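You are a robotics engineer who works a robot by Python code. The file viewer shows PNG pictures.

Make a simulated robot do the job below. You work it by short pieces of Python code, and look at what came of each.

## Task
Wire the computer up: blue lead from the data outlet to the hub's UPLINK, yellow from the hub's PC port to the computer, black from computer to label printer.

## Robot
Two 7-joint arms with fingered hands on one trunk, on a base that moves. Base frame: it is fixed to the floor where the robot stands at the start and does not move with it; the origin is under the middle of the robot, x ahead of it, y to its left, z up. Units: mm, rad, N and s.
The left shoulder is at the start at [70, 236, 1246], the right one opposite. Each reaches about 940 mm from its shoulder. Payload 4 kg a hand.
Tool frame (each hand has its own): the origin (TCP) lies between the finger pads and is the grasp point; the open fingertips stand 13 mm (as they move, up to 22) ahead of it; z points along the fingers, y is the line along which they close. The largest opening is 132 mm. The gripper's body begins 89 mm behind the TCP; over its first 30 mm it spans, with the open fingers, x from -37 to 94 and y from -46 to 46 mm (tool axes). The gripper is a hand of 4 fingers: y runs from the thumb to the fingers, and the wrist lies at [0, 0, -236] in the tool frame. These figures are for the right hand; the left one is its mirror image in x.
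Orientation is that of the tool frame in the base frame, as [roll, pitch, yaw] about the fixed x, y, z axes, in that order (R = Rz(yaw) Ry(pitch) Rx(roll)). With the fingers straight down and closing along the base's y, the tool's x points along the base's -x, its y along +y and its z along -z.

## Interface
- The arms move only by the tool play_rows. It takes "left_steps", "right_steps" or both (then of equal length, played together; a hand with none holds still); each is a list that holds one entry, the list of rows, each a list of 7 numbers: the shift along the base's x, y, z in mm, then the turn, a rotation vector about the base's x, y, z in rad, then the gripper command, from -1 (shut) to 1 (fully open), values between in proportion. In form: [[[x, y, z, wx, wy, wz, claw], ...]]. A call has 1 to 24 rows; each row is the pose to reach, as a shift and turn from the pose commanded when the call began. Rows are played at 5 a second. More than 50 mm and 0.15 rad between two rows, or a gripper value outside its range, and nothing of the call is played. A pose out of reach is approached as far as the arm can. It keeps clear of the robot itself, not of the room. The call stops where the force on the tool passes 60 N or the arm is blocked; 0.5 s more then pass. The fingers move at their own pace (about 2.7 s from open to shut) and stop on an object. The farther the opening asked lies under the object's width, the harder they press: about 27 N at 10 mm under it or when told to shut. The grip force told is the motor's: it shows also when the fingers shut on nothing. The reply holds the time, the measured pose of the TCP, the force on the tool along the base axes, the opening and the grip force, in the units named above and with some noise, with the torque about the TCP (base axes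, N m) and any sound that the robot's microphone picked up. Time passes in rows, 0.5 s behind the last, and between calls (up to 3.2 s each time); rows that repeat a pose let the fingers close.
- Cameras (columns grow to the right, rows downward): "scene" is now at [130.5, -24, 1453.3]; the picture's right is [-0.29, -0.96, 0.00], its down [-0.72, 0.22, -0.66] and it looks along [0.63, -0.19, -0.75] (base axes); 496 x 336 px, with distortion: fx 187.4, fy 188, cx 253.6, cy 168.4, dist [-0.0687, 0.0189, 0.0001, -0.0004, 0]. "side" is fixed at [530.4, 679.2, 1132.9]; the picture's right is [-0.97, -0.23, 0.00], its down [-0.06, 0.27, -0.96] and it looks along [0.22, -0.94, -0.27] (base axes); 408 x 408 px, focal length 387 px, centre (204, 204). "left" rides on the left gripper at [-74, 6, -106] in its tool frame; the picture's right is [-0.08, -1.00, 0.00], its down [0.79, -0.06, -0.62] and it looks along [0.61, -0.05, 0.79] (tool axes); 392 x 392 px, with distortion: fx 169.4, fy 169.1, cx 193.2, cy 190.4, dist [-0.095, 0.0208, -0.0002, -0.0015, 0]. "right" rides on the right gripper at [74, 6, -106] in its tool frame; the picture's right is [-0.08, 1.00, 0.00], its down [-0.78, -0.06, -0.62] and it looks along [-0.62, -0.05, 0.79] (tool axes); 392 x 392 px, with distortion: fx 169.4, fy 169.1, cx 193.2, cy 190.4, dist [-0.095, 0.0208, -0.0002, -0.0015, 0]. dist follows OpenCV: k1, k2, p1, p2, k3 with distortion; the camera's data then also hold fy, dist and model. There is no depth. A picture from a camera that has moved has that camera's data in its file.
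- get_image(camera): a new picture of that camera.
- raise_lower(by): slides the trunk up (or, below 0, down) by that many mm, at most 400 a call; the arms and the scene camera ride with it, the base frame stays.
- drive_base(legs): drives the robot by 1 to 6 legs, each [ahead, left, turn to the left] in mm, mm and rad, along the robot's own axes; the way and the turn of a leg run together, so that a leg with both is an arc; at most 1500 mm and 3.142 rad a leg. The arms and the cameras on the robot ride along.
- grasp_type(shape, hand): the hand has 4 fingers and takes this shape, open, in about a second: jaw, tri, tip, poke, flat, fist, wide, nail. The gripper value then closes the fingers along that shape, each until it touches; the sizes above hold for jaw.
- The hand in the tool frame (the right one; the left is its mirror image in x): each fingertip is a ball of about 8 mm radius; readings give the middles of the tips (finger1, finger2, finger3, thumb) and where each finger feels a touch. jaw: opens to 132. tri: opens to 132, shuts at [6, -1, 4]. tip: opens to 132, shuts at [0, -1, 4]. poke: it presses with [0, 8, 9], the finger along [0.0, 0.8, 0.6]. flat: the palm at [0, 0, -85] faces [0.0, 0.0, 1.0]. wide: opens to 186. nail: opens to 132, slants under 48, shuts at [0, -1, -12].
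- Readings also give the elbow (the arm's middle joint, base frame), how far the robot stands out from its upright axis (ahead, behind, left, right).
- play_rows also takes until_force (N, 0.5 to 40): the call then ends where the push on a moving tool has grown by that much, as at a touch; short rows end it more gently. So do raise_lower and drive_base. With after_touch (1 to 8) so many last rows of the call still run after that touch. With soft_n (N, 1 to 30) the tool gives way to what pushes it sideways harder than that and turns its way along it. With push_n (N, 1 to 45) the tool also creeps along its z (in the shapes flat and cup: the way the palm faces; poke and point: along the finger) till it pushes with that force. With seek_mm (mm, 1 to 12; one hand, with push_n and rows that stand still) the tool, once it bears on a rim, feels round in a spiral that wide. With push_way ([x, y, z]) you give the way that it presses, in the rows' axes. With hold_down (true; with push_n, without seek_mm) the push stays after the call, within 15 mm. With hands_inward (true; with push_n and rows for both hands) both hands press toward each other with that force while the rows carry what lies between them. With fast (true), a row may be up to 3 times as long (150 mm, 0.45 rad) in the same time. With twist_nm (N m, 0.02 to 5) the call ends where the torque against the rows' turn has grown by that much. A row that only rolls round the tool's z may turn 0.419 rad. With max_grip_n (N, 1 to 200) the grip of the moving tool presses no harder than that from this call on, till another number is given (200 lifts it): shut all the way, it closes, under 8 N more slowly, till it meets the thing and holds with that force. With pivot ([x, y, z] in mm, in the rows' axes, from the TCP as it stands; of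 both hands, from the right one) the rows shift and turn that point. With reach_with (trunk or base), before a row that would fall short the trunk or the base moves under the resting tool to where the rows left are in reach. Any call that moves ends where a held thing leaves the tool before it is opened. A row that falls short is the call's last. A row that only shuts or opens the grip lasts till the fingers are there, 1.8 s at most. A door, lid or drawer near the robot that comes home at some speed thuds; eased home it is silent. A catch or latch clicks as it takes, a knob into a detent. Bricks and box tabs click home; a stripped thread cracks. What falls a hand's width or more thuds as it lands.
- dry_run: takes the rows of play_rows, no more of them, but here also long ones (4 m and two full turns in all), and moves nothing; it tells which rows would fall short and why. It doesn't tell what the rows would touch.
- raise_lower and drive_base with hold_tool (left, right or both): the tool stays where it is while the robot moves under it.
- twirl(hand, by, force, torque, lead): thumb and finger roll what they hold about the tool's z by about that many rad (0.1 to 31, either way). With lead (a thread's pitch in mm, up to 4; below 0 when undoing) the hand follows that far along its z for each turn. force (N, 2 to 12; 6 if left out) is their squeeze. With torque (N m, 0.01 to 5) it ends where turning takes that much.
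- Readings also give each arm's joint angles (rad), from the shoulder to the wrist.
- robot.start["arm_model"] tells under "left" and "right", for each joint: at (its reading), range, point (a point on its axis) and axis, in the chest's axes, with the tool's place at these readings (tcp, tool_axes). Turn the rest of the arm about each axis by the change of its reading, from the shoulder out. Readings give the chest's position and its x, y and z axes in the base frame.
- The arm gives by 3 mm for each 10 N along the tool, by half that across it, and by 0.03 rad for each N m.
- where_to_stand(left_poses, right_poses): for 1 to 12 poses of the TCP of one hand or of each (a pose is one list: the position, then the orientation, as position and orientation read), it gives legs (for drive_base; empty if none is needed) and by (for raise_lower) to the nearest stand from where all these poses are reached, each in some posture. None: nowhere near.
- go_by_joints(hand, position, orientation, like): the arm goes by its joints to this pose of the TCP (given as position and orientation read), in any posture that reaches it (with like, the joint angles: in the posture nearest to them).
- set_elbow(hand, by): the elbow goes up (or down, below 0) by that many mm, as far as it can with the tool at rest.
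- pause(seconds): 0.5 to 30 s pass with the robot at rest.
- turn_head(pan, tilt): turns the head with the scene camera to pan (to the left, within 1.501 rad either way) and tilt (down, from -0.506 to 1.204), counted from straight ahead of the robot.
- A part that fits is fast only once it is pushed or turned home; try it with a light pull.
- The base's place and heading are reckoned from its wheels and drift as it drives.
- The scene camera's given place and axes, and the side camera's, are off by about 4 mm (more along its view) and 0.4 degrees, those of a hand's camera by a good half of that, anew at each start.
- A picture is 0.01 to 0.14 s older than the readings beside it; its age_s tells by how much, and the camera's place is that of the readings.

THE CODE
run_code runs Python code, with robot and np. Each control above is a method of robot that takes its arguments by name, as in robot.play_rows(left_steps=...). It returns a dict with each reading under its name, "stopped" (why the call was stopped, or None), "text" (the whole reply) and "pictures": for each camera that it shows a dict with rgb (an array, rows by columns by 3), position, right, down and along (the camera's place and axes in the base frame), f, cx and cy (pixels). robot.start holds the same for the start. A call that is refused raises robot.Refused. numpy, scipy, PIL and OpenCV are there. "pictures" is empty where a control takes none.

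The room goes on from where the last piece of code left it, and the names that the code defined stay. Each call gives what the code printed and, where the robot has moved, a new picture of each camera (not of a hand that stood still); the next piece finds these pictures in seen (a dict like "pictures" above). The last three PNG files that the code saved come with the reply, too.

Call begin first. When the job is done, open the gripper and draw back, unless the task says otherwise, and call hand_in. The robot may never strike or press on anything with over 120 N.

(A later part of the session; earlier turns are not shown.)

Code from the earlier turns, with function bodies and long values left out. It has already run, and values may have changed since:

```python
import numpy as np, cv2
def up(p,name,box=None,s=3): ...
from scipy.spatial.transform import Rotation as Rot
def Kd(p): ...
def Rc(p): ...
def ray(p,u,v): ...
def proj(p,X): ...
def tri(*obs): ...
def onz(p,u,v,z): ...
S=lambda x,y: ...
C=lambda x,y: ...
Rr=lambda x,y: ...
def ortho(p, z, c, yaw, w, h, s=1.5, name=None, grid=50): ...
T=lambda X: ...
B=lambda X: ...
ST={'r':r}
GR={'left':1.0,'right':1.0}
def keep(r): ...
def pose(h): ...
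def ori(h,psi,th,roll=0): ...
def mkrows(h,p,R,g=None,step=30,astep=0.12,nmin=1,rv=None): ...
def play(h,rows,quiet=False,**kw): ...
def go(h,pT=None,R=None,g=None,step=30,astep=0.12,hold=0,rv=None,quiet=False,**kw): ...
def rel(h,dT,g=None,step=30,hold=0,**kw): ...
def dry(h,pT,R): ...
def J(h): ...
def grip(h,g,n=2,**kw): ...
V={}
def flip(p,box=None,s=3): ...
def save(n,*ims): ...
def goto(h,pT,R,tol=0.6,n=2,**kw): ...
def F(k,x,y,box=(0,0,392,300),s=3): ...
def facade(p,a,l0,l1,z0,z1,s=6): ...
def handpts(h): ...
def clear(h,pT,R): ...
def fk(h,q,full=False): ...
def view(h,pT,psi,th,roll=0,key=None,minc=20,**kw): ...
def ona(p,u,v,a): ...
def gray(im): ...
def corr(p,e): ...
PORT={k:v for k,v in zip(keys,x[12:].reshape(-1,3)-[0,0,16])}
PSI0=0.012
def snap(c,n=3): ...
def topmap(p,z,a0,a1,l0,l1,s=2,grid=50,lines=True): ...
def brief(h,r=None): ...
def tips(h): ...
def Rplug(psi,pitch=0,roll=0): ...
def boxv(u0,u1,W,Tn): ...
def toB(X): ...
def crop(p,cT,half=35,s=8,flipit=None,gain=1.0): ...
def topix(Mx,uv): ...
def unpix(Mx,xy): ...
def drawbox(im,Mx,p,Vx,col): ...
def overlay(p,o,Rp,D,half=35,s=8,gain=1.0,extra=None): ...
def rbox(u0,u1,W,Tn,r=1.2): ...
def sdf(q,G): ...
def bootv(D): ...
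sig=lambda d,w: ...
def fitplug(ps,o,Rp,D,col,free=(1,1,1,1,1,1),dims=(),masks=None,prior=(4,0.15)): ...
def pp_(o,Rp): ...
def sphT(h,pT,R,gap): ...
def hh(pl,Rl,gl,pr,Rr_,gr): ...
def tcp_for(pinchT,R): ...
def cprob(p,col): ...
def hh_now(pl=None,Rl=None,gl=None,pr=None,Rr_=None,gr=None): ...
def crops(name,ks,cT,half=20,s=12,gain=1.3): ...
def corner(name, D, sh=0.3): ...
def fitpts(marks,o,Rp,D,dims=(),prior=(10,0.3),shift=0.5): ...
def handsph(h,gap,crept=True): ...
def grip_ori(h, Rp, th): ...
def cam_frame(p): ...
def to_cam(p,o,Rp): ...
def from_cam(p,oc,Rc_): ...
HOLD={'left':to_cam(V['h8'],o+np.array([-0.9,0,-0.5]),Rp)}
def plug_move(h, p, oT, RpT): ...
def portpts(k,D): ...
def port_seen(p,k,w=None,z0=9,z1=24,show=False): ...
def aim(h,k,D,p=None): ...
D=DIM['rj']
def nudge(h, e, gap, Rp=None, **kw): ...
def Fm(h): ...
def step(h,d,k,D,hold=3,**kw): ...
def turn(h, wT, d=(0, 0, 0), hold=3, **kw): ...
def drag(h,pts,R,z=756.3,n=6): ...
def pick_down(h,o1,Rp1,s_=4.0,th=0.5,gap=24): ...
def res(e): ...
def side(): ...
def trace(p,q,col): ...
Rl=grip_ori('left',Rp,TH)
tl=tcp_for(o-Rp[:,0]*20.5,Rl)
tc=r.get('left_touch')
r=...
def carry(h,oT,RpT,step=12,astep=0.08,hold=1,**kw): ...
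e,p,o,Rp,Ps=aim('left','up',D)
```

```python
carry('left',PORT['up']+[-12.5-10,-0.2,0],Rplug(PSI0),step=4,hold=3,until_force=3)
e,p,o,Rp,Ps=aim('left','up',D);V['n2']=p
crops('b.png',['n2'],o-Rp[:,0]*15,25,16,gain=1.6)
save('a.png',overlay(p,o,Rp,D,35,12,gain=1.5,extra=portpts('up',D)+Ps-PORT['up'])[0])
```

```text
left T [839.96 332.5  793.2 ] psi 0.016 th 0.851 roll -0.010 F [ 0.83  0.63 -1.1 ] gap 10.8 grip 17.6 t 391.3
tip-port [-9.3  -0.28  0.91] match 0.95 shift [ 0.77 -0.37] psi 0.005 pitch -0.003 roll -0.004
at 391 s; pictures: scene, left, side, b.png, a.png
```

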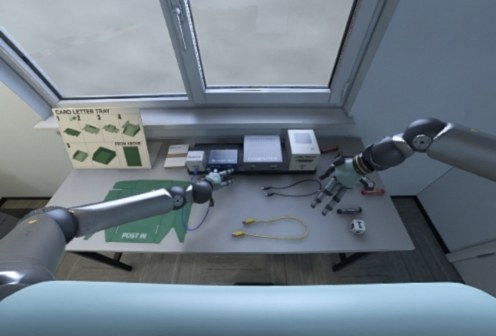

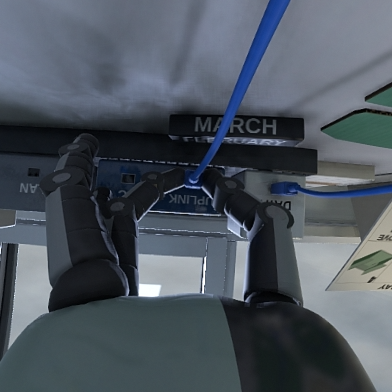

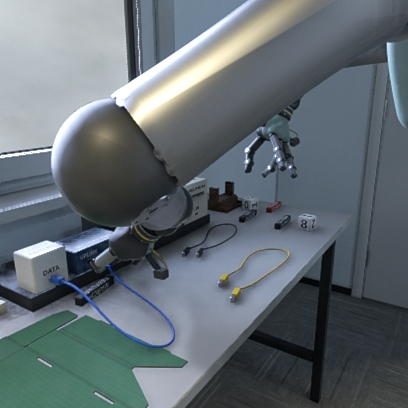

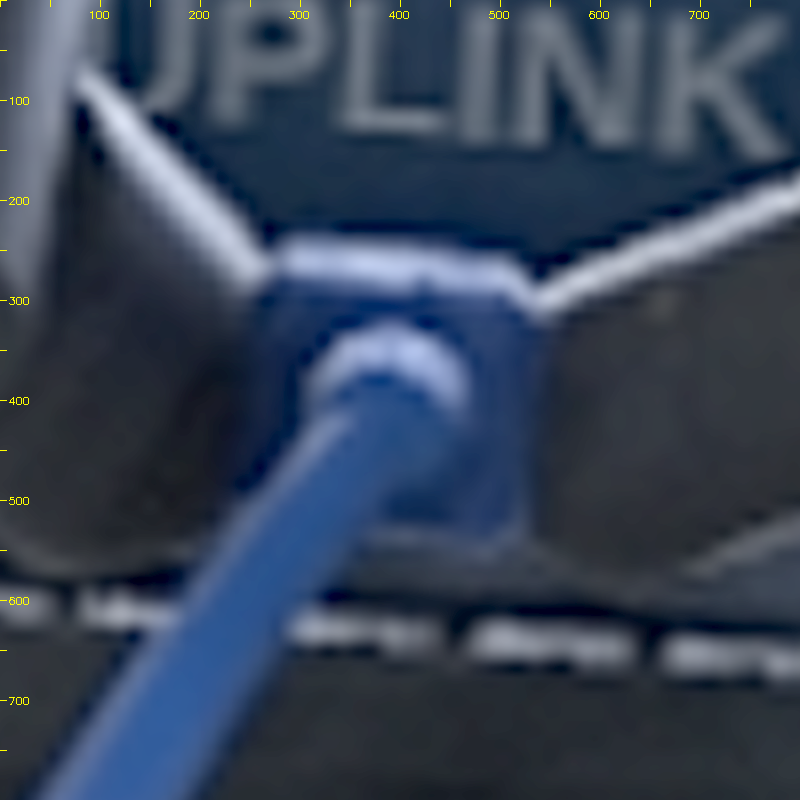

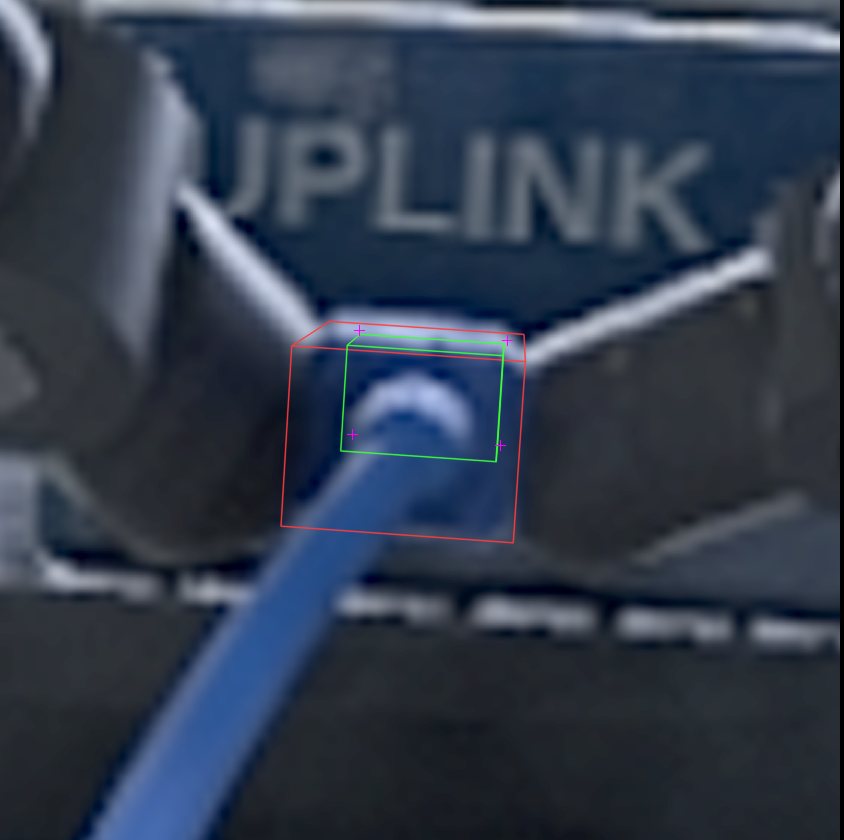

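```python
marks={'n2':dict(rtl=(245,277),rtr=(545,303),rbr=(528,552),ftl=(282,240),ftr=(527,260))}
o2,Rp2,_=fitpts(marks,o,Rp,D,prior=([0.7,3,3],0.04),shift=0.01);pp_(o2,Rp2);pp_(o,Rp)
HOLD['left']=to_cam(V['n2'],o2,Rp2)
e,p,o,Rp,Ps=aim('left','up',D,V['n2'])
nudge('left',e,5,Rp)
e,p,o,Rp,Ps=aim('left','up',D)
def feed(h,k,D,e,upto=4.5,fmax=3.5,n=8,dz=0.0,ds=2.0):
    for i in range(n):
        c=np.clip(-0.7*(e[1:]-[0,dz]),-1,1)
        e,p,o,Rp,Ps=step(h,[ds,c[0],c[1]],k,D)
        if Fm(h)[0]<-fmax or e[0]>upto or 'heard' in ST['r']['text']: break
    return e,p,o,Rp,Ps
e,p,o,Rp,Ps=feed('left','up',D,e,upto=6,fmax=4)
save('a.png',overlay(p,o,Rp,D,35,12,gain=1.5,extra=portpts('up',D)+Ps-PORT['up'])[0])
```

```text
rms px 0.40 shifts [0. 0.] sd [0.7  0.29 0.26] [1.07 0.77 0.76]
plug o [862.72 332.99 790.79] psi 0.045 pitch 0.014 roll 0.013
plug o [862.87 332.71 789.91] psi 0.017 pitch -0.003 roll -0.004
tip-port [-9.45  0.34  2.01] match 0.95 shift [ 0.77 -0.37] psi 0.033 pitch 0.014 roll 0.013
left T [843.94 333.56 792.  ] psi -0.013 th 0.839 roll -0.016 F [-0.72  0.8  -0.6 ] gap 10.8 grip 17.5 t 392.4
tip-port [-5.49  0.33  0.69] match 0.95 shift [-0.73 -0.36] psi 0.000 pitch 0.003 roll 0.006
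TCP [846.28 332.72 791.3 ] F [-0.1   0.18 -0.29] tq [ 0.04 -0.02 -0.03] touch [None, [0.3, 7.1, 3.9], None, [-0.6, -7.0, 3.0]] grip 17.3 
tip-port [-3.97  0.11 -0.23] match 0.94 shift [0.34 1.02] psi 0.000 pitch 0.005 roll 0.004
TCP [847.57 333.85 791.8 ] F [ 0.13 -0.24  0.03] tq [-0.04  0.   -0.01] touch [None, [-0.5, 6.6, 4.0], None, [0.1, -7.2, 3.0]] grip 17.4 
tip-port [-1.01 -0.42 -0.  ] match 0.93 shift [0.49 0.63] psi -0.000 pitch 0.004 roll 0.004
TCP [849.42 331.76 792.1 ] F [ 0.04  0.44 -0.19] tq [ 0.   -0.03  0.  ] touch [None, [0.2, 6.7, 3.2], None, [-0.6, -6.7, 2.4]] grip 17.5 
tip-port [0.66 0.16 0.21] match 0.93 shift [-0.49  0.07] psi -0.002 pitch 0.004 roll 0.005
TCP [851.84 332.98 791.2 ] F [-0.56  0.12  0.37] tq [ 0.   -0.01 -0.01] touch [None, [0.3, 6.8, 3.9], None, [-0.4, -6.8, 3.0]] grip 17.4 
tip-port [ 0.56 -0.38 -0.36] match 0.93 shift [0.72 0.04] psi 0.001 pitch 0.004 roll 0.006
TCP [852.94 332.33 791.6 ] F [-2.97 -0.03  0.51] tq [-0.02 -0.04 -0.02] touch [None, [0.3, 6.2, 3.7], None, [0.2, -7.2, 2.7]] grip 17.4 
tip-port [ 3.5  -0.37 -0.32] match 0.92 shift [ 0.45 -0.22] psi -0.001 pitch 0.004 roll 0.005
TCP [853.63 331.62 791.6 ] F [-4.01 -0.    0.46] tq [ 0.02 -0.    0.03] touch [None, [0.6, 6.7, 4.7], None, [-0.5, -7.1, 2.7]] grip 17.9 
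tip-port [ 4.2  -0.19 -0.43] match 0.93 shift [0.58 0.04] psi -0.003 pitch 0.003 roll 0.006
at 398 s; pictures: scene, left, side, a.png
```

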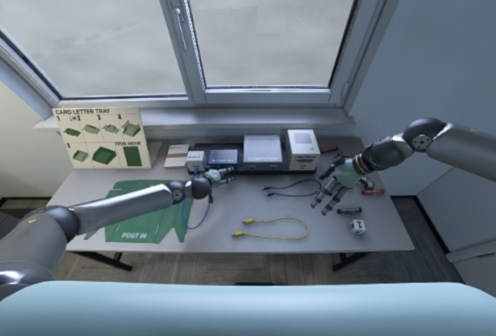

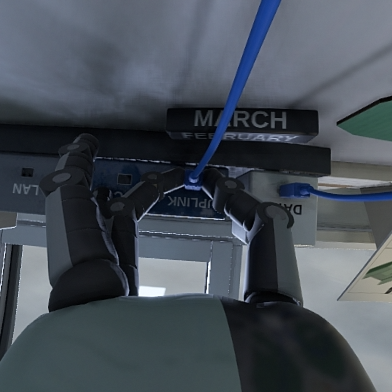

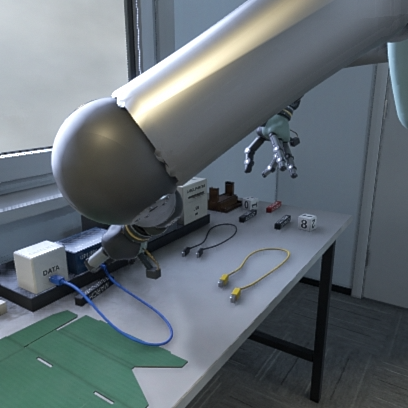

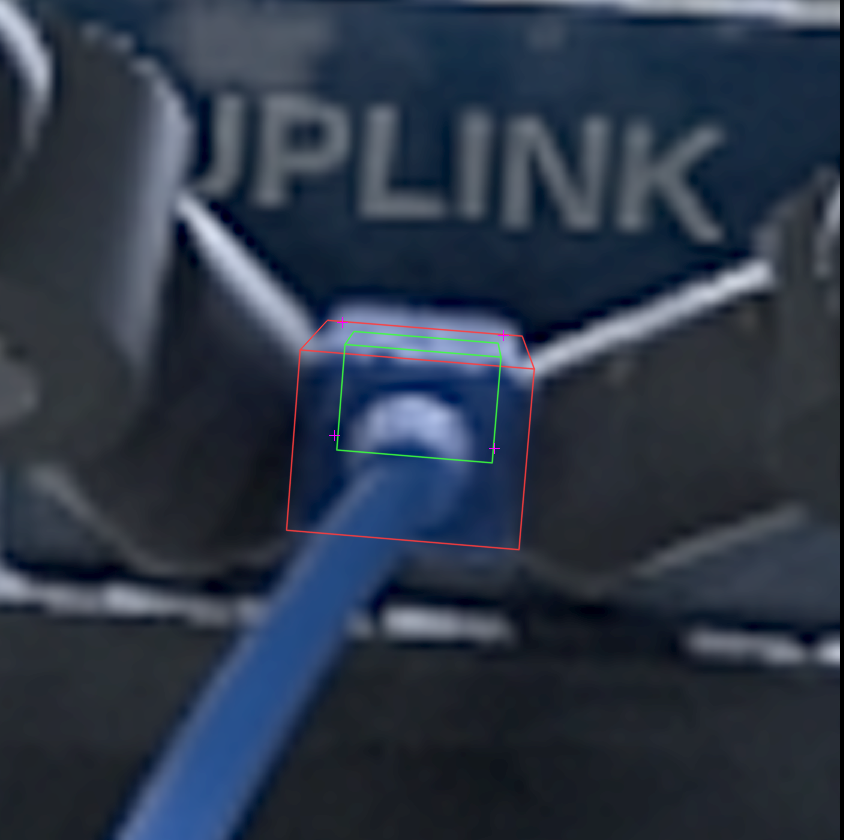

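```python
def press(h,k,D,n=10,fmax=17,ds=1.8,dz=0.0):
    for i in range(n):
        out=step(h,[ds,0,dz],k,D)
        if Fm(h)[0]<-fmax or 'heard' in ST['r']['text']: break
    return out
e,p,o,Rp,Ps=step('left',[1,0,1.0],'up',D)
e,p,o,Rp,Ps=press('left','up',D,n=3,fmax=8,dz=0.2)
save('a.png',overlay(p,o,Rp,D,35,12,gain=1.5,extra=portpts('up',D)+Ps-PORT['up'])[0])
```

```text
TCP [855.42 332.83 791.2 ] F [-4.93 -0.13  0.54] tq [-0.01 -0.01  0.  ] touch [None, [0.7, 7.5, 4.1], None, [-0.3, -7.2, 2.6]] grip 18.7 
tip-port [ 3.9  -0.11  0.32] match 0.93 shift [1.26 0.23] psi -0.001 pitch 0.001 roll 0.005
TCP [856.13 333.51 793.3 ] F [-5.29 -0.07  0.34] tq [-0.02 -0.01  0.  ] touch [None, [0.0, 6.5, 4.3], None, [0.6, -6.6, 3.3]] grip 17.5 
tip-port [ 6.82 -0.2   0.61] match 0.90 shift [ 0.09 -0.82] psi 0.000 pitch 0.002 roll 0.006
TCP [857.46 333.37 792.4 ] F [-7.38  0.34  0.19] tq [ 0.01  0.   -0.02] touch [None, [-0.1, 7.0, 4.5], None, [0.0, -7.6, 3.0]] grip 18.0 
tip-port [ 7.79 -0.2   0.29] match 0.91 shift [ 0.35 -0.78] psi -0.003 pitch 0.001 roll 0.005
TCP [858.33 333.05 792.9 ] F [-8.87  0.41  0.12] tq [0.02 0.02 0.01] touch [None, [-0.4, 8.1, 4.1], None, [-0.6, -6.6, 3.7]] grip 18.3 
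tip-port [ 8.2  -0.29  0.37] match 0.90 shift [ 0.46 -0.31] psi -0.004 pitch -0.000 roll 0.006
at 401 s; pictures: scene, left, side, a.png
```

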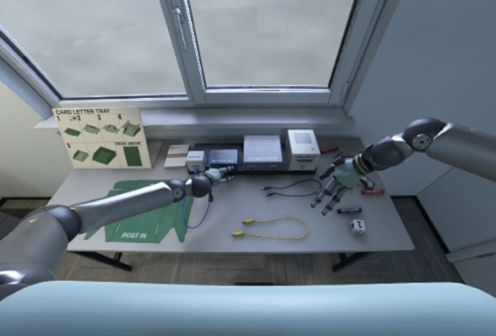

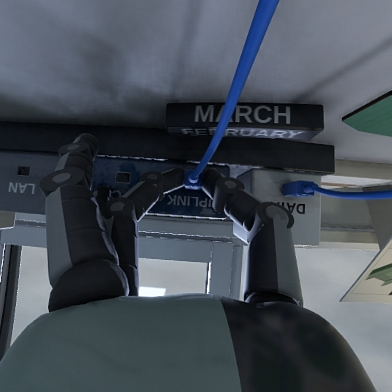

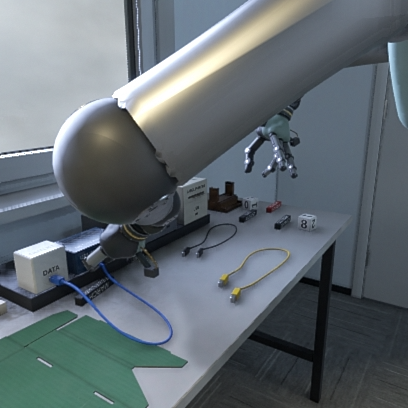

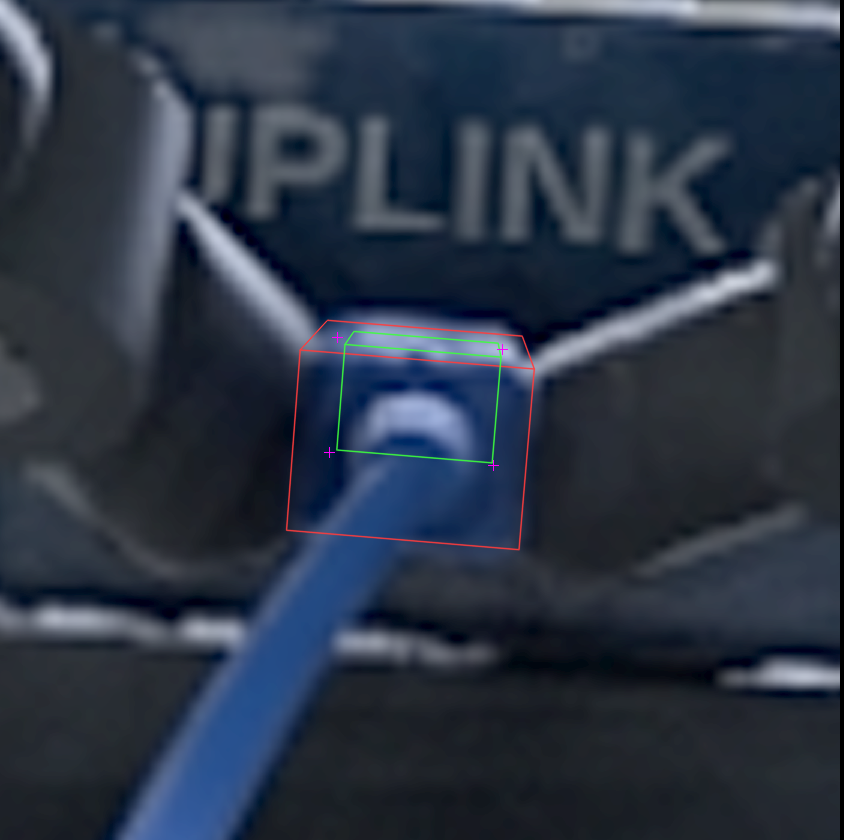

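```python
e,p,o,Rp,Ps=press('left','up',D,n=7,fmax=17)
save('a.png',overlay(p,o,Rp,D,35,12,gain=1.5,extra=portpts('up',D)+Ps-PORT['up'])[0])
```

```text
TCP [858.33 332.2  791.2 ] F [-11.28   0.55   0.55] tq [-0.02 -0.02  0.  ] touch [None, [-0.3, 8.1, 4.1], None, [0.6, -6.9, 3.0]] grip 18.2 
tip-port [ 9.44 -0.34 -0.  ] match 0.91 shift [ 0.37 -0.21] psi -0.003 pitch 0.001 roll 0.007
TCP [859.7  332.82 791.  ] F [-12.75   0.92   0.64] tq [-0.01 -0.    0.03] touch [None, [0.0, 8.5, 3.7], None, [-0.2, -7.3, 2.7]] grip 19.2 
tip-port [ 9.51 -0.49 -0.06] match 0.90 shift [ 0.38 -0.54] psi -0.004 pitch 0.000 roll 0.005
TCP [861.69 333.77 791.9 ] F [-11.07   0.92   0.22] tq [ 0.03 -0.06 -0.09] touch [None, [0.1, 6.8, 4.0], [27.5, 81.5, 10.0], [0.1, -7.5, 2.6]] grip 18.9 ['heard: snap']
tip-port [13.68 -0.3   0.12] match 0.85 shift [0.13 1.1 ] psi -0.006 pitch 0.001 roll 0.009
at 404 s; pictures: scene, left, side, a.png
```

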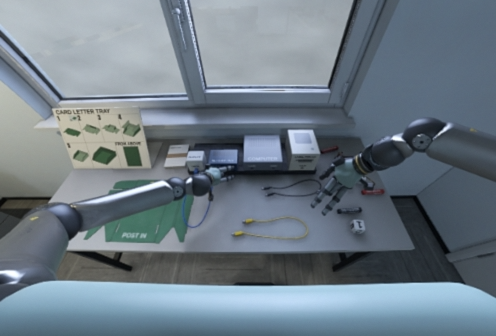

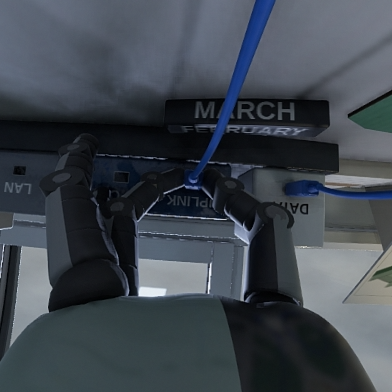

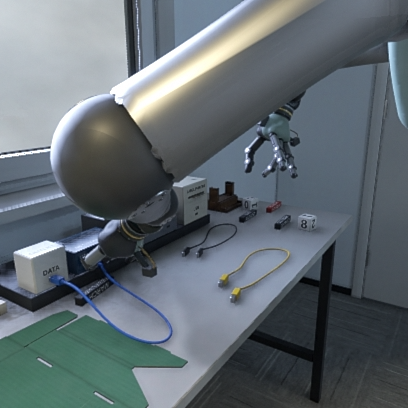

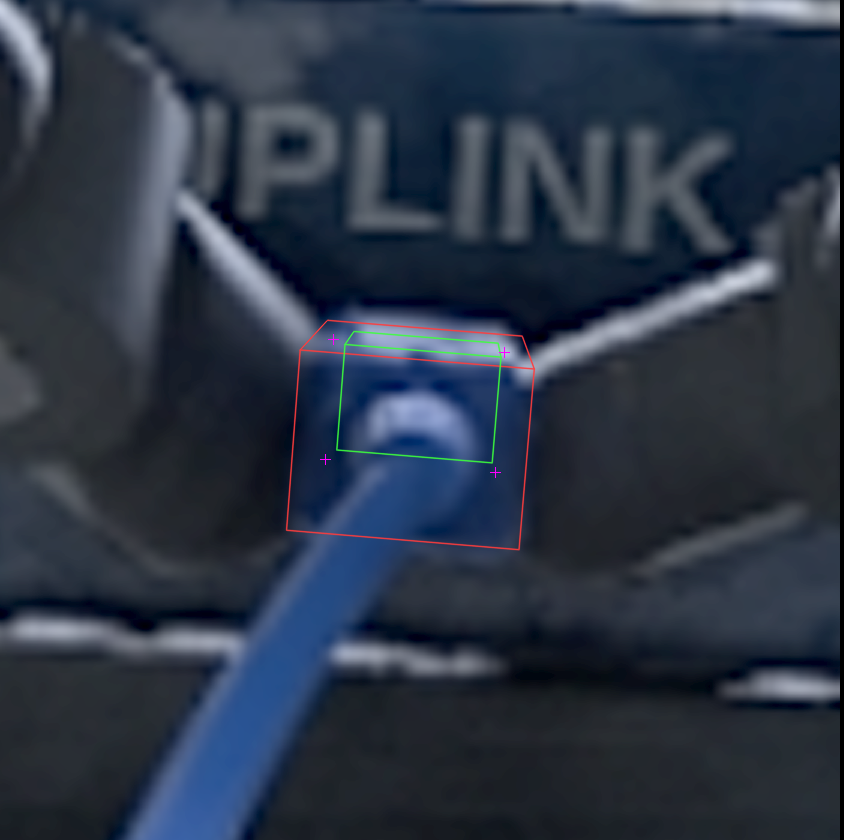

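```python
def tug_release(h,k,D,pull=2.5):
    f=Fm(h)[0]
    step(h,[max(f*0.7,-9),0,0],k,D)
    for i in range(8):
        if Fm(h)[0]>pull: break
        e,*_=step(h,[-1.5,0,0],k,D)
    ok=Fm(h)[0]>pull
    rel(h,[Fm(h)[0]*0.7,0,0],hold=2)
    return ok
ok=tug_release('left','up',D);print(ok)
if ok:
    r=grip('left',-0.55,4)
    r=rel('left',[-14,0,16],step=5,until_force=6)
    r=rel('left',[-10,0,30],step=10,hold=1)
    view('left',[840,345,840],0,0.2,key='v2',minc=5,g=0)
    save('a.png',overlay(V['v2'],PORT['up']+[-0.5,0,0],Rplug(PSI0),D,35,12,gain=1.5)[0],crop(side(),PORT['up'],35,12,gain=1.3)[0])
```

```text
TCP [863.02 333.63 793.3 ] F [ 1.7  -1.   -2.38] tq [ 0.01 -0.02 -0.05] touch [None, [-0.6, 6.8, 3.5], None, [-0.3, -6.8, 3.0]] grip 18.2 
tip-port [12.43  0.27  1.62] match 0.78 shift [0.04 0.76] psi -0.000 pitch 0.005 roll 0.005
TCP [862.8  333.66 793.4 ] F [ 5.08 -0.99 -2.14] tq [ 0.01 -0.01  0.  ] touch [None, [0.2, 7.0, 4.2], None, [-0.4, -7.2, 2.9]] grip 17.8 
tip-port [12.24  0.36  1.76] match 0.78 shift [-0.3  0.1] psi 0.003 pitch 0.005 roll 0.004
left T [863.08 333.76 793.3 ] psi -0.013 th 0.841 roll -0.016 F [ 1.15 -1.07 -1.5 ] gap 11.1 grip 17.6 t 406.8
True
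left T [847.64 333.66 809.4 ] psi -0.013 th 0.841 roll -0.016 F [-0.42 -0.58  0.  ] gap 30.6 grip 0.0 t 410.5
left T [838.21 333.77 838.1 ] psi -0.013 th 0.841 roll -0.016 F [-0.37 -0.14  0.4 ] gap 30.6 grip 0.1 t 412.0
at 414 s; pictures: scene, left, side, a.png
```

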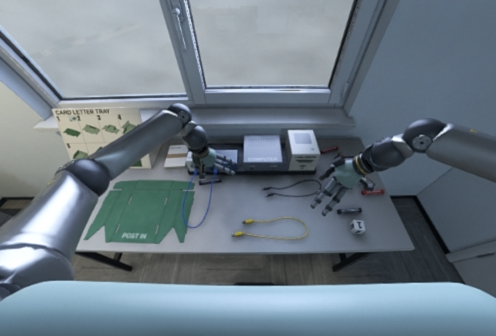

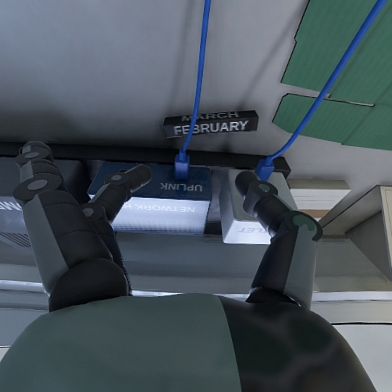

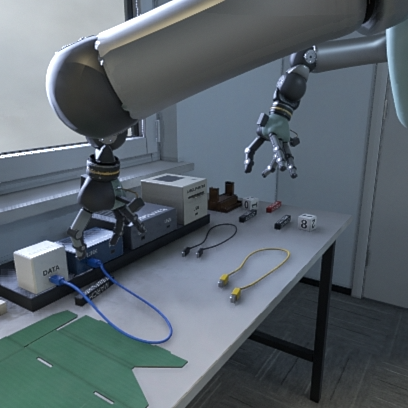

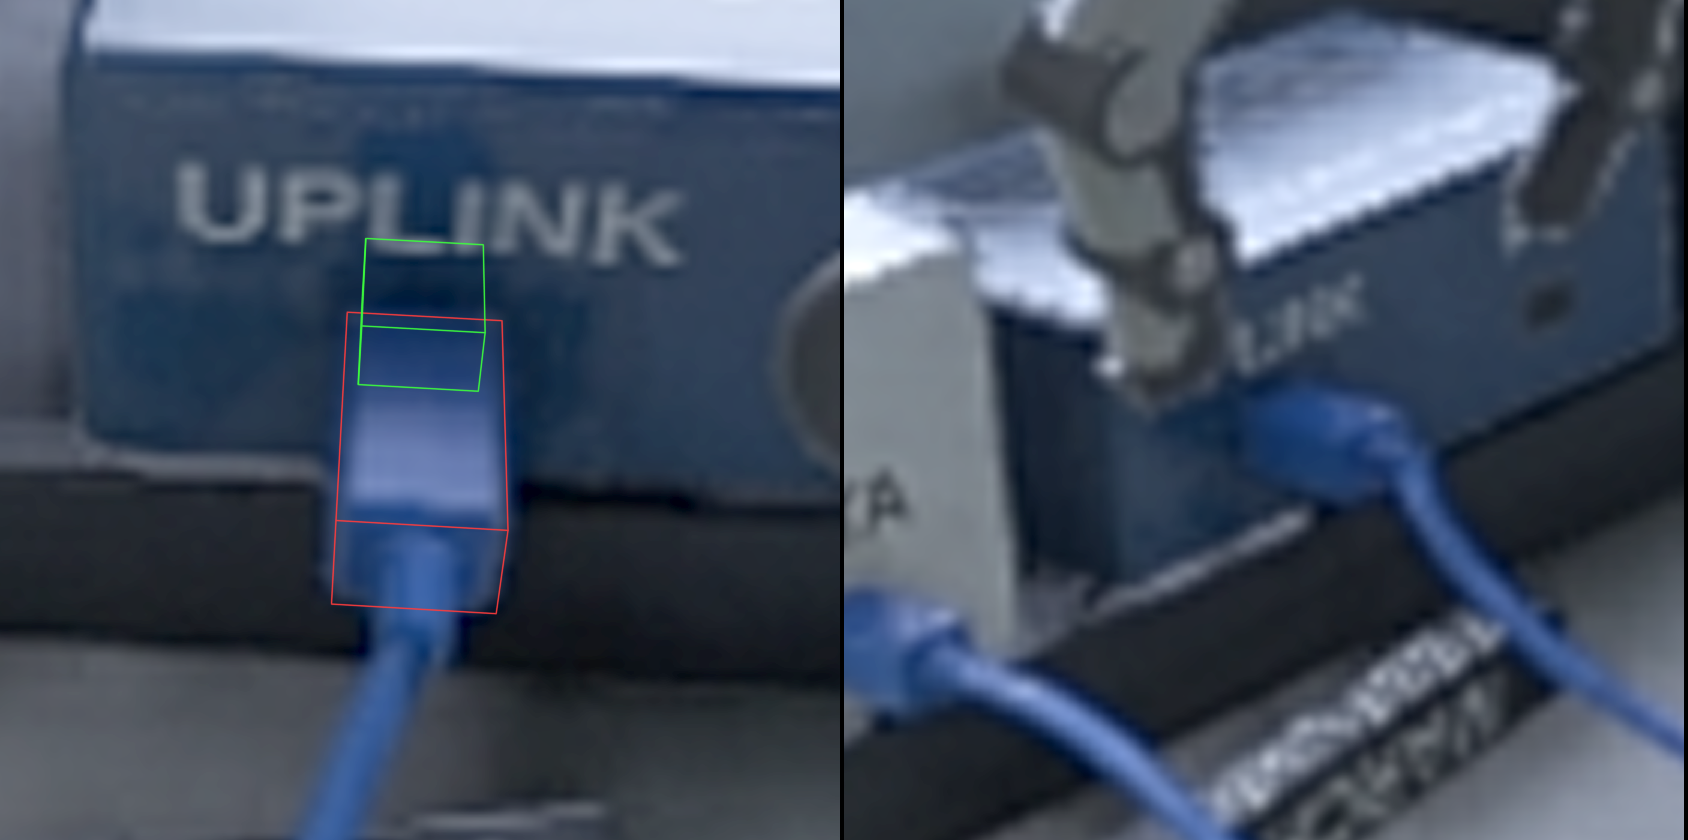

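```python
go('left',[780,340,900],ori('left',-0.5,0.3),quiet=True)
view('left',[660,220,900],-1.5,0.3,key='w1',g=0.6)
view('left',[620,185,800],-1.45,0.5,key='u1')
view('left',[640,190,800],-0.9,0.5,key='u2')
save('b.png',topmap(V['w1'],746,520,900,-120,400,2.2))
go('left',[640,430,950],ori('left',-1.0,0.5),quiet=True)
J('right')
for psi,th in [(-1.35,0.45),(-1.5,0.45),(-1.35,0.3)]:
    print(psi,th);dry('right',[640,190,760],ori('right',psi,th))
```

```text
right [1.482, 1.248, -1.642, 2.089, -0.986, 0.084, -0.368] elbow [ 431.29 -401.17 1256.6 ]
-1.35 0.45
every row is in reach
right fingertips at the last pose, as now bent (base frame): [[770.0, -36.0, 760.0], [696.0, -54.0, 755.0], [765.0, -77.0, 781.0], [632.0, -45.0, 756.0]]
-1.5 0.45
right hand would fall short: row 10 (row 10: joint 2, 5, 7 at its end (1 is at the shoulder); short by 16.0 mm and 0.122 rad; the last pose is in reach with the trunk moved by 50.0 mm; with reach_with the robot looks for a place from which the rows are in reach)
right fingertips at the last pose, as now bent (base frame): [[771.0, -52.0, 760.0], [695.0, -59.0, 755.0], [760.0, -92.0, 781.0], [633.0, -40.0, 756.0]]
-1.35 0.3
every row is in reach
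right fingertips at the last pose, as now bent (base frame): [[770.0, -36.0, 764.0], [696.0, -53.0, 755.0], [765.0, -80.0, 778.0], [633.0, -44.0, 756.0]]
at 424 s; pictures: scene, left, side, b.png
```

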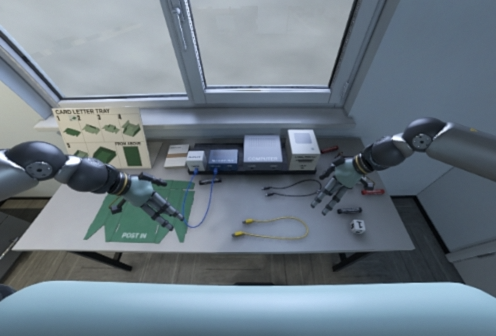

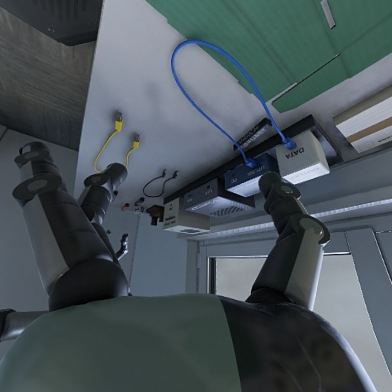

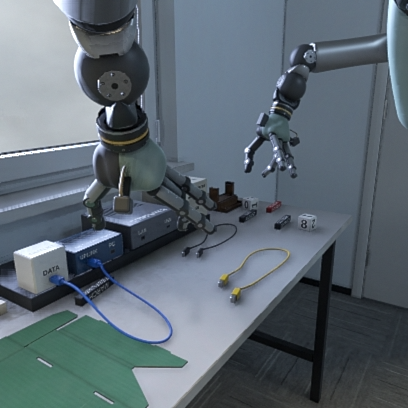

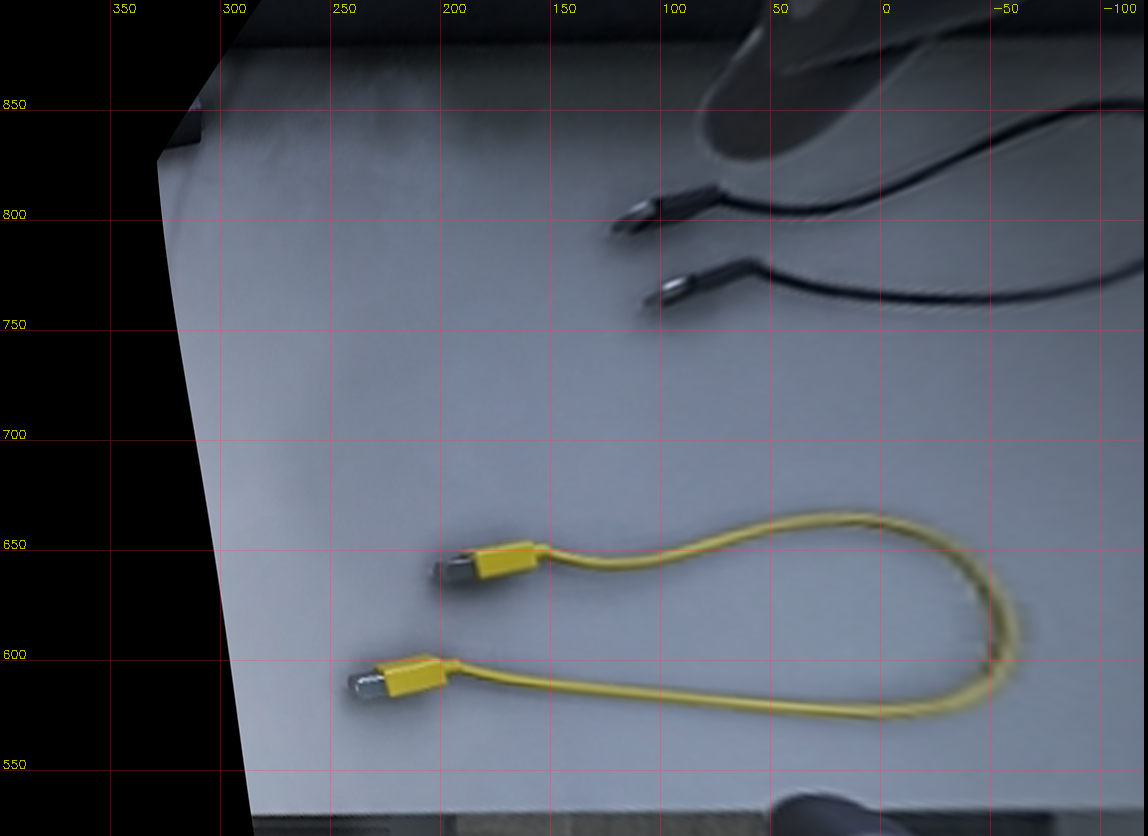

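```python
def dryseq(h,seq):
    p0,R0_=pose(h);rows=[];pp,RR=p0,R0_
    for pT,R in seq:
        d=B(pT)-pp;w=Rot.from_matrix(R@RR.T).as_rotvec();n=int(max(1,np.ceil(np.linalg.norm(d)/150),np.ceil(np.linalg.norm(w)/.45)))
        for k in range(1,n+1):
            rows.append(list(map(float,np.r_[pp+d*k/n-p0,Rot.from_matrix(Rot.from_rotvec(w*k/n).as_matrix()@RR@R0_.T).as_rotvec(),GR[h]])))
        pp,RR=B(pT),R
    print(len(rows),robot.dry_run(**{h+'_steps':[rows]})['text'].split('\n')[0])
for thg in (-0.35,-0.5):
    dryseq('right',[([620,200,850],ori('right',1.77,thg)),([592,223,755],ori('right',1.77,thg)),([680,230,860],ori('right',0.6,thg)),([750,200,890],ori('right',-0.5,thg)),([750,170,890],ori('right',-1.2,thg))])
    for psi in (-1.2,):
        Rp_=Rplug(psi,0,np.pi/2);oo=np.array([750,170,890.]);Rg=ori('right',psi,thg);Rl=grip_ori('left',Rp_,0.85)
        print('cfg2',hh(tcp_for(oo-Rp_[:,0]*20,Rl),Rl,15,tcp_for(oo-Rp_[:,0]*4+[0,0,3],Rg),Rg,10))
        Rp_=Rplug(psi);Rg=ori('right',psi,thg,np.pi/2);Rl=grip_ori('left',Rp_,0.85);print(T(Rg[:,2]))
        print('cfg1',hh(tcp_for(oo-Rp_[:,0]*20,Rl),Rl,15,tcp_for(oo-Rp_[:,0]*4-Rp_[:,1]*3,Rg),Rg,10))
    dryseq('right',[([750,200,890],ori('right',0,thg)),([750,170,890],Rg)])
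Rl=grip_ori('left',Rplug(-1.2,0,np.pi/2),0.85)
dryseq('left',[([710,260,950],Rl),([742,190,890],Rl)])
```

```text
12 every row is in reach
cfg2 (np.float64(5.5), (15, 15), np.float64(49.5))
[ 0.75  0.66 -0.  ]
cfg1 (np.float64(-1.1), (30, 59), np.float64(-1.1))
9 every row is in reach
12 right hand would fall short: row 3, 4, 5, 6, 7, 8, 9 (row 3: joint 2, 5 at its end (1 is at the shoulder); short by 10.0 mm and 0.035 rad; another posture of the arm reaches the last pose; with reach_with the robot looks for a place from which the rows are in reach)
cfg2 (np.float64(5.7), (15, 15), np.float64(50.7))
[ 0.64  0.76 -0.  ]
cfg1 (np.float64(5.6), (0, 15), np.float64(7.8))
9 right hand would fall short: row 4 (row 4: joint 3 at its end (1 is at the shoulder); short by 7.0 mm and 0.035 rad; another posture of the arm reaches the last pose; with reach_with the robot looks for a place from which the rows are in reach)
5 every row is in reach
at 424 s; pictures: scene, side
```

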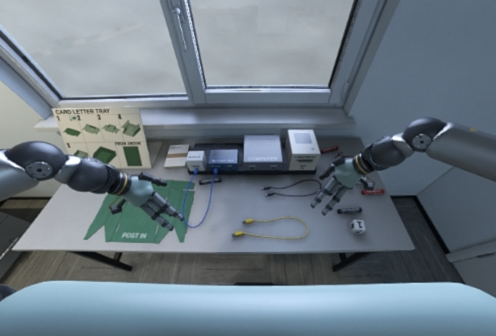

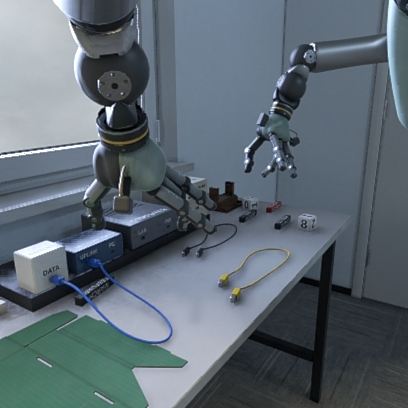

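```python
oy2,Ry2,_,e=fitplug([V['u1'],V['u2']],[591,226,747.3],Rplug(1.77,0,np.pi/2),D,'yellow',free=(1,0,1,0,1,0),prior=(8,.4));pp_(oy2,Ry2);print(e)
oy1,Ry1,_,e=fitplug([V['u1'],V['u2']],[643,185,747.3],Rplug(1.77,0,np.pi/2),D,'yellow',free=(1,0,1,0,1,0),prior=(8,.4));pp_(oy1,Ry1);print(e)
save('b.png',overlay(V['u1'],oy2,Ry2,D,40,6)[0],overlay(V['u1'],oy1,Ry1,D,40,6)[0],overlay(V['u2'],oy1,Ry1,D,40,6)[0])
def pick_hover(h,o1,Rp1,s_=4.0,th=-0.15,gap=24):
    psi=np.arctan2(Rp1[1,0],Rp1[0,0])
    Rg=ori(h,psi,th);t=tcp_for(o1-Rp1[:,0]*s_,Rg);t[2]=770
    go(h,t+[0,0,60],Rg,g=gap/66-1,quiet=True)
    goto(h,t,Rg,tol=1.0);J(h)
    return Rg
Rg=pick_hover('right',oy2,Ry2)
p=snap('right');tp=tips('right')[[1,3]];lo=tp.copy();lo[:,2]=750
save('a.png',overlay(p,oy2,Ry2,D,50,7,gain=1.3,extra=np.r_[tp,lo])[0])
```

```text
plug o [590.67 228.68 747.3 ] psi 1.787 pitch 0.000 roll 1.571
0.16546724873328386
plug o [642.54 188.53 747.3 ] psi 1.778 pitch -0.000 roll 1.571
0.16805798940308153
right T [589.19 225.09 768.9 ] psi 1.791 th -0.147 roll -0.008 F [ 0.54 -0.01 -0.8 ] gap 23.7 grip 0.1 t 429.7
right [1.443, -0.223, -2.077, 1.555, -1.237, -0.127, 0.01] elbow [ 620.68   23.91 1214.6 ]
at 430 s; pictures: scene, right, side, b.png, a.png
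```

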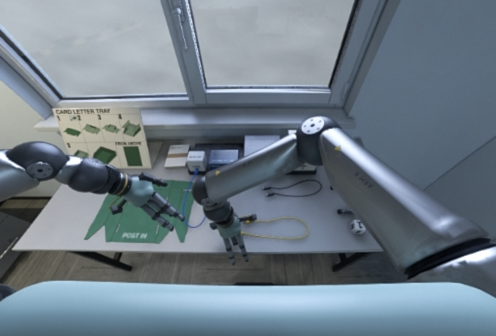

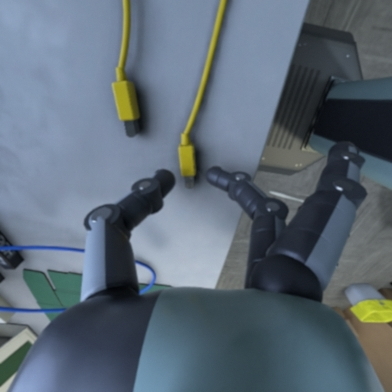

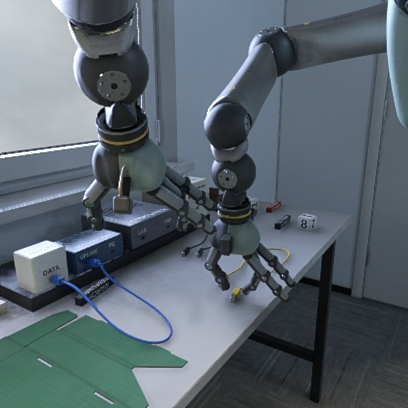

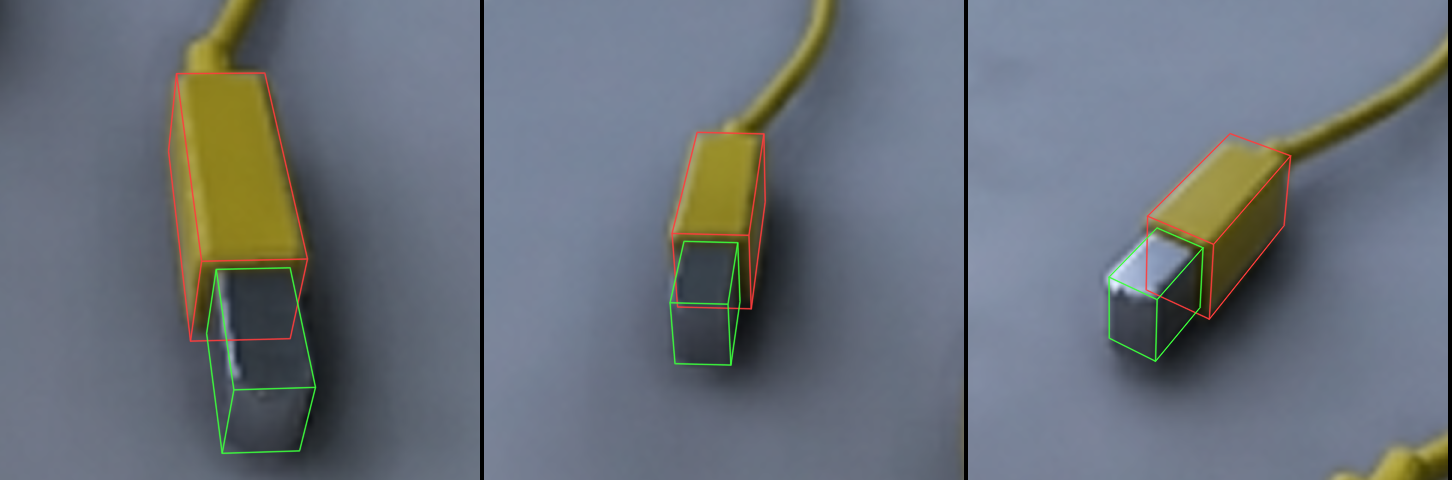

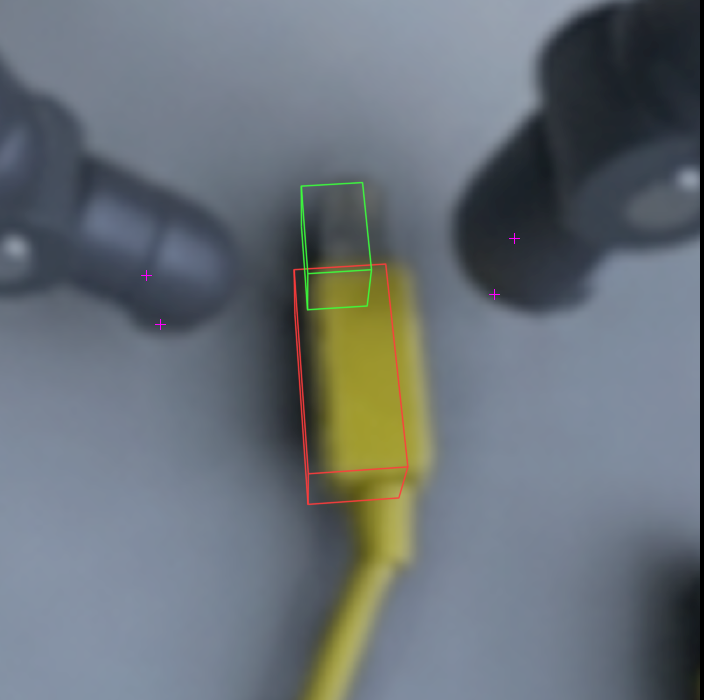

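```python
def pick_close(h,d=(0,0)):
    rel(h,[d[0],d[1],-3],hold=1,quiet=True)
    r=rel(h,[0,0,-17],step=2,until_force=3)
    r=rel(h,[0,0,-0.8],hold=2);print(r.get(h+'_touch'))
    if not r.get(h+'_touch'): r=rel(h,[0,0,-0.8],hold=2);print(r.get(h+'_touch'))
    pa=snap(h);c=T(pose(h)[0])
    r=grip(h,-1,3,max_grip_n=24);brief(h);print(r.get(h+'_touch'),r[h+'_fingertips'])
    pb=snap(h)
    r=rel(h,[0,0,40],step=8,hold=2);print(r.get(h+'_touch'),r[h+'_fingertips'])
    pc=snap(h)
    save('a.png',crop(pa,c,40,6,gain=1.4)[0],crop(pb,c,40,6,gain=1.4)[0],crop(pc,T(pose(h)[0]),40,6,gain=1.4)[0])
pick_close('right',(2,0))
```

```text
right T [591.52 225.43 755.  ] psi 1.790 th -0.147 roll -0.006 F [ 0.44 -0.05  0.5 ] gap 23.9 grip 0.0 t 432.8
    ["stopped in row 9 (right hand): the force on the tool changed by as much as was asked; the commanded pose now lies on the row's line, as far along as the tool got"]
right T [591.33 225.36 754.7 ] psi 1.788 th -0.147 roll -0.006 F [-0.69 -0.15  1.5 ] gap 24.4 grip 0.0 t 433.5
[None, [-5.3, 18.6, 15.1], None, None]
right T [591.55 225.33 754.9 ] psi 1.789 th -0.147 roll -0.008 F [0.82 0.09 0.9 ] gap 8.7 grip 24.4 t 434.6
[None, [-0.2, 5.3, 5.1], None, [-1.2, -8.4, 4.7]] [[23.3, 101.7, -12.0], [0.1, 11.7, 5.3], [-22.8, 98.5, -8.8], [0.2, -13.7, 2.9]]
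right T [591.51 227.45 793.3 ] psi 1.788 th -0.147 roll -0.006 F [ 0.77 -0.35 -0.1 ] gap 10.0 grip 11.1 t 436.2
[None, [-0.4, 6.1, 3.7], None, [0.0, -6.3, 3.3]] [[23.1, 77.6, 3.4], [0.1, 11.7, 5.3], [-22.4, 77.6, 3.5], [-0.5, -13.4, 2.8]]
at 436 s; pictures: scene, right, side, a.png
```

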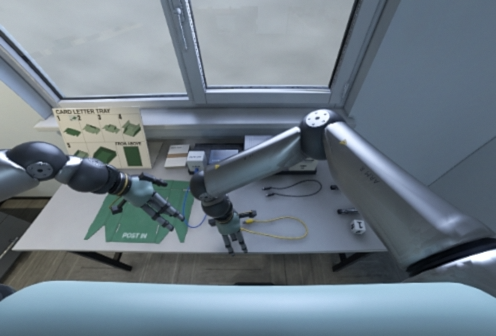

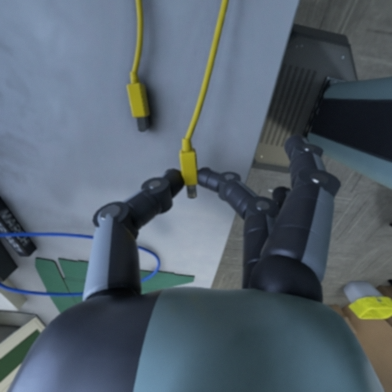

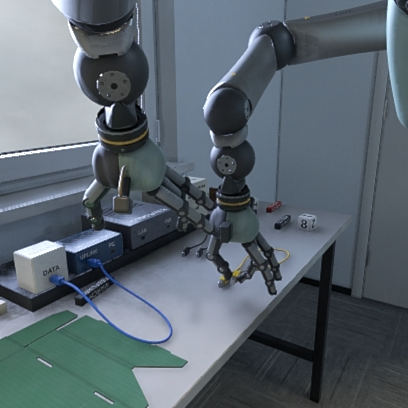

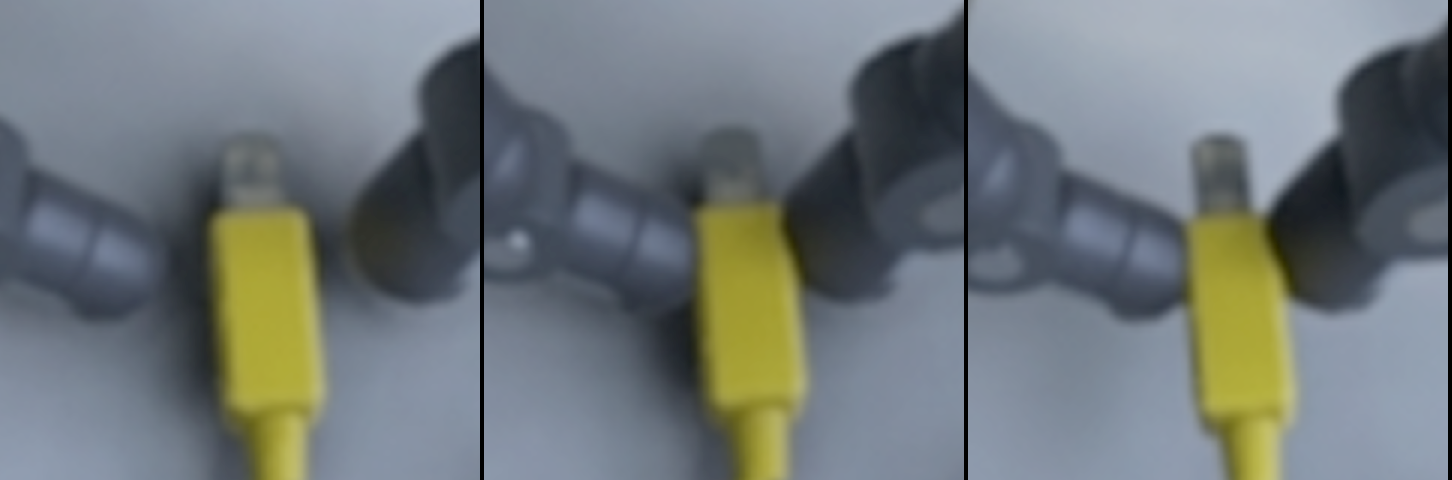

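```python
go('left',[640,500,960],ori('left',-1.2,0.6),g=-0.3,quiet=True)
go('right',[670,235,870],ori('right',0.9,-0.15),step=12,astep=.1)
go('right',[740,220,900],ori('right',-0.2,-0.15),step=12,astep=.1)
go('right',[730,160,905],ori('right',-1.25,-0.15),step=12,astep=.1,hold=2);J('right')
up(side(),'a.png',(0,100,340,350),4)
```

```text
right T [671.59 233.09 871.6 ] psi 0.902 th -0.157 roll 0.002 F [-0.47 -0.17  0.7 ] gap 10.0 grip 10.8 t 440.8
right T [740.17 219.18 898.4 ] psi -0.198 th -0.143 roll -0.002 F [-0.49 -0.4  -0.8 ] gap 10.0 grip 10.9 t 443.6
right T [729.76 160.97 904.7 ] psi -1.247 th -0.151 roll -0.002 F [-0.44  0.05 -0.2 ] gap 8.1 grip 11.0 t 446.4
right [1.428, 0.278, -1.527, 1.548, -1.447, -0.051, 2.506] elbow [ 634.88 -142.94 1224.8 ]
at 447 s; pictures: scene, right, left, side, a.png
```

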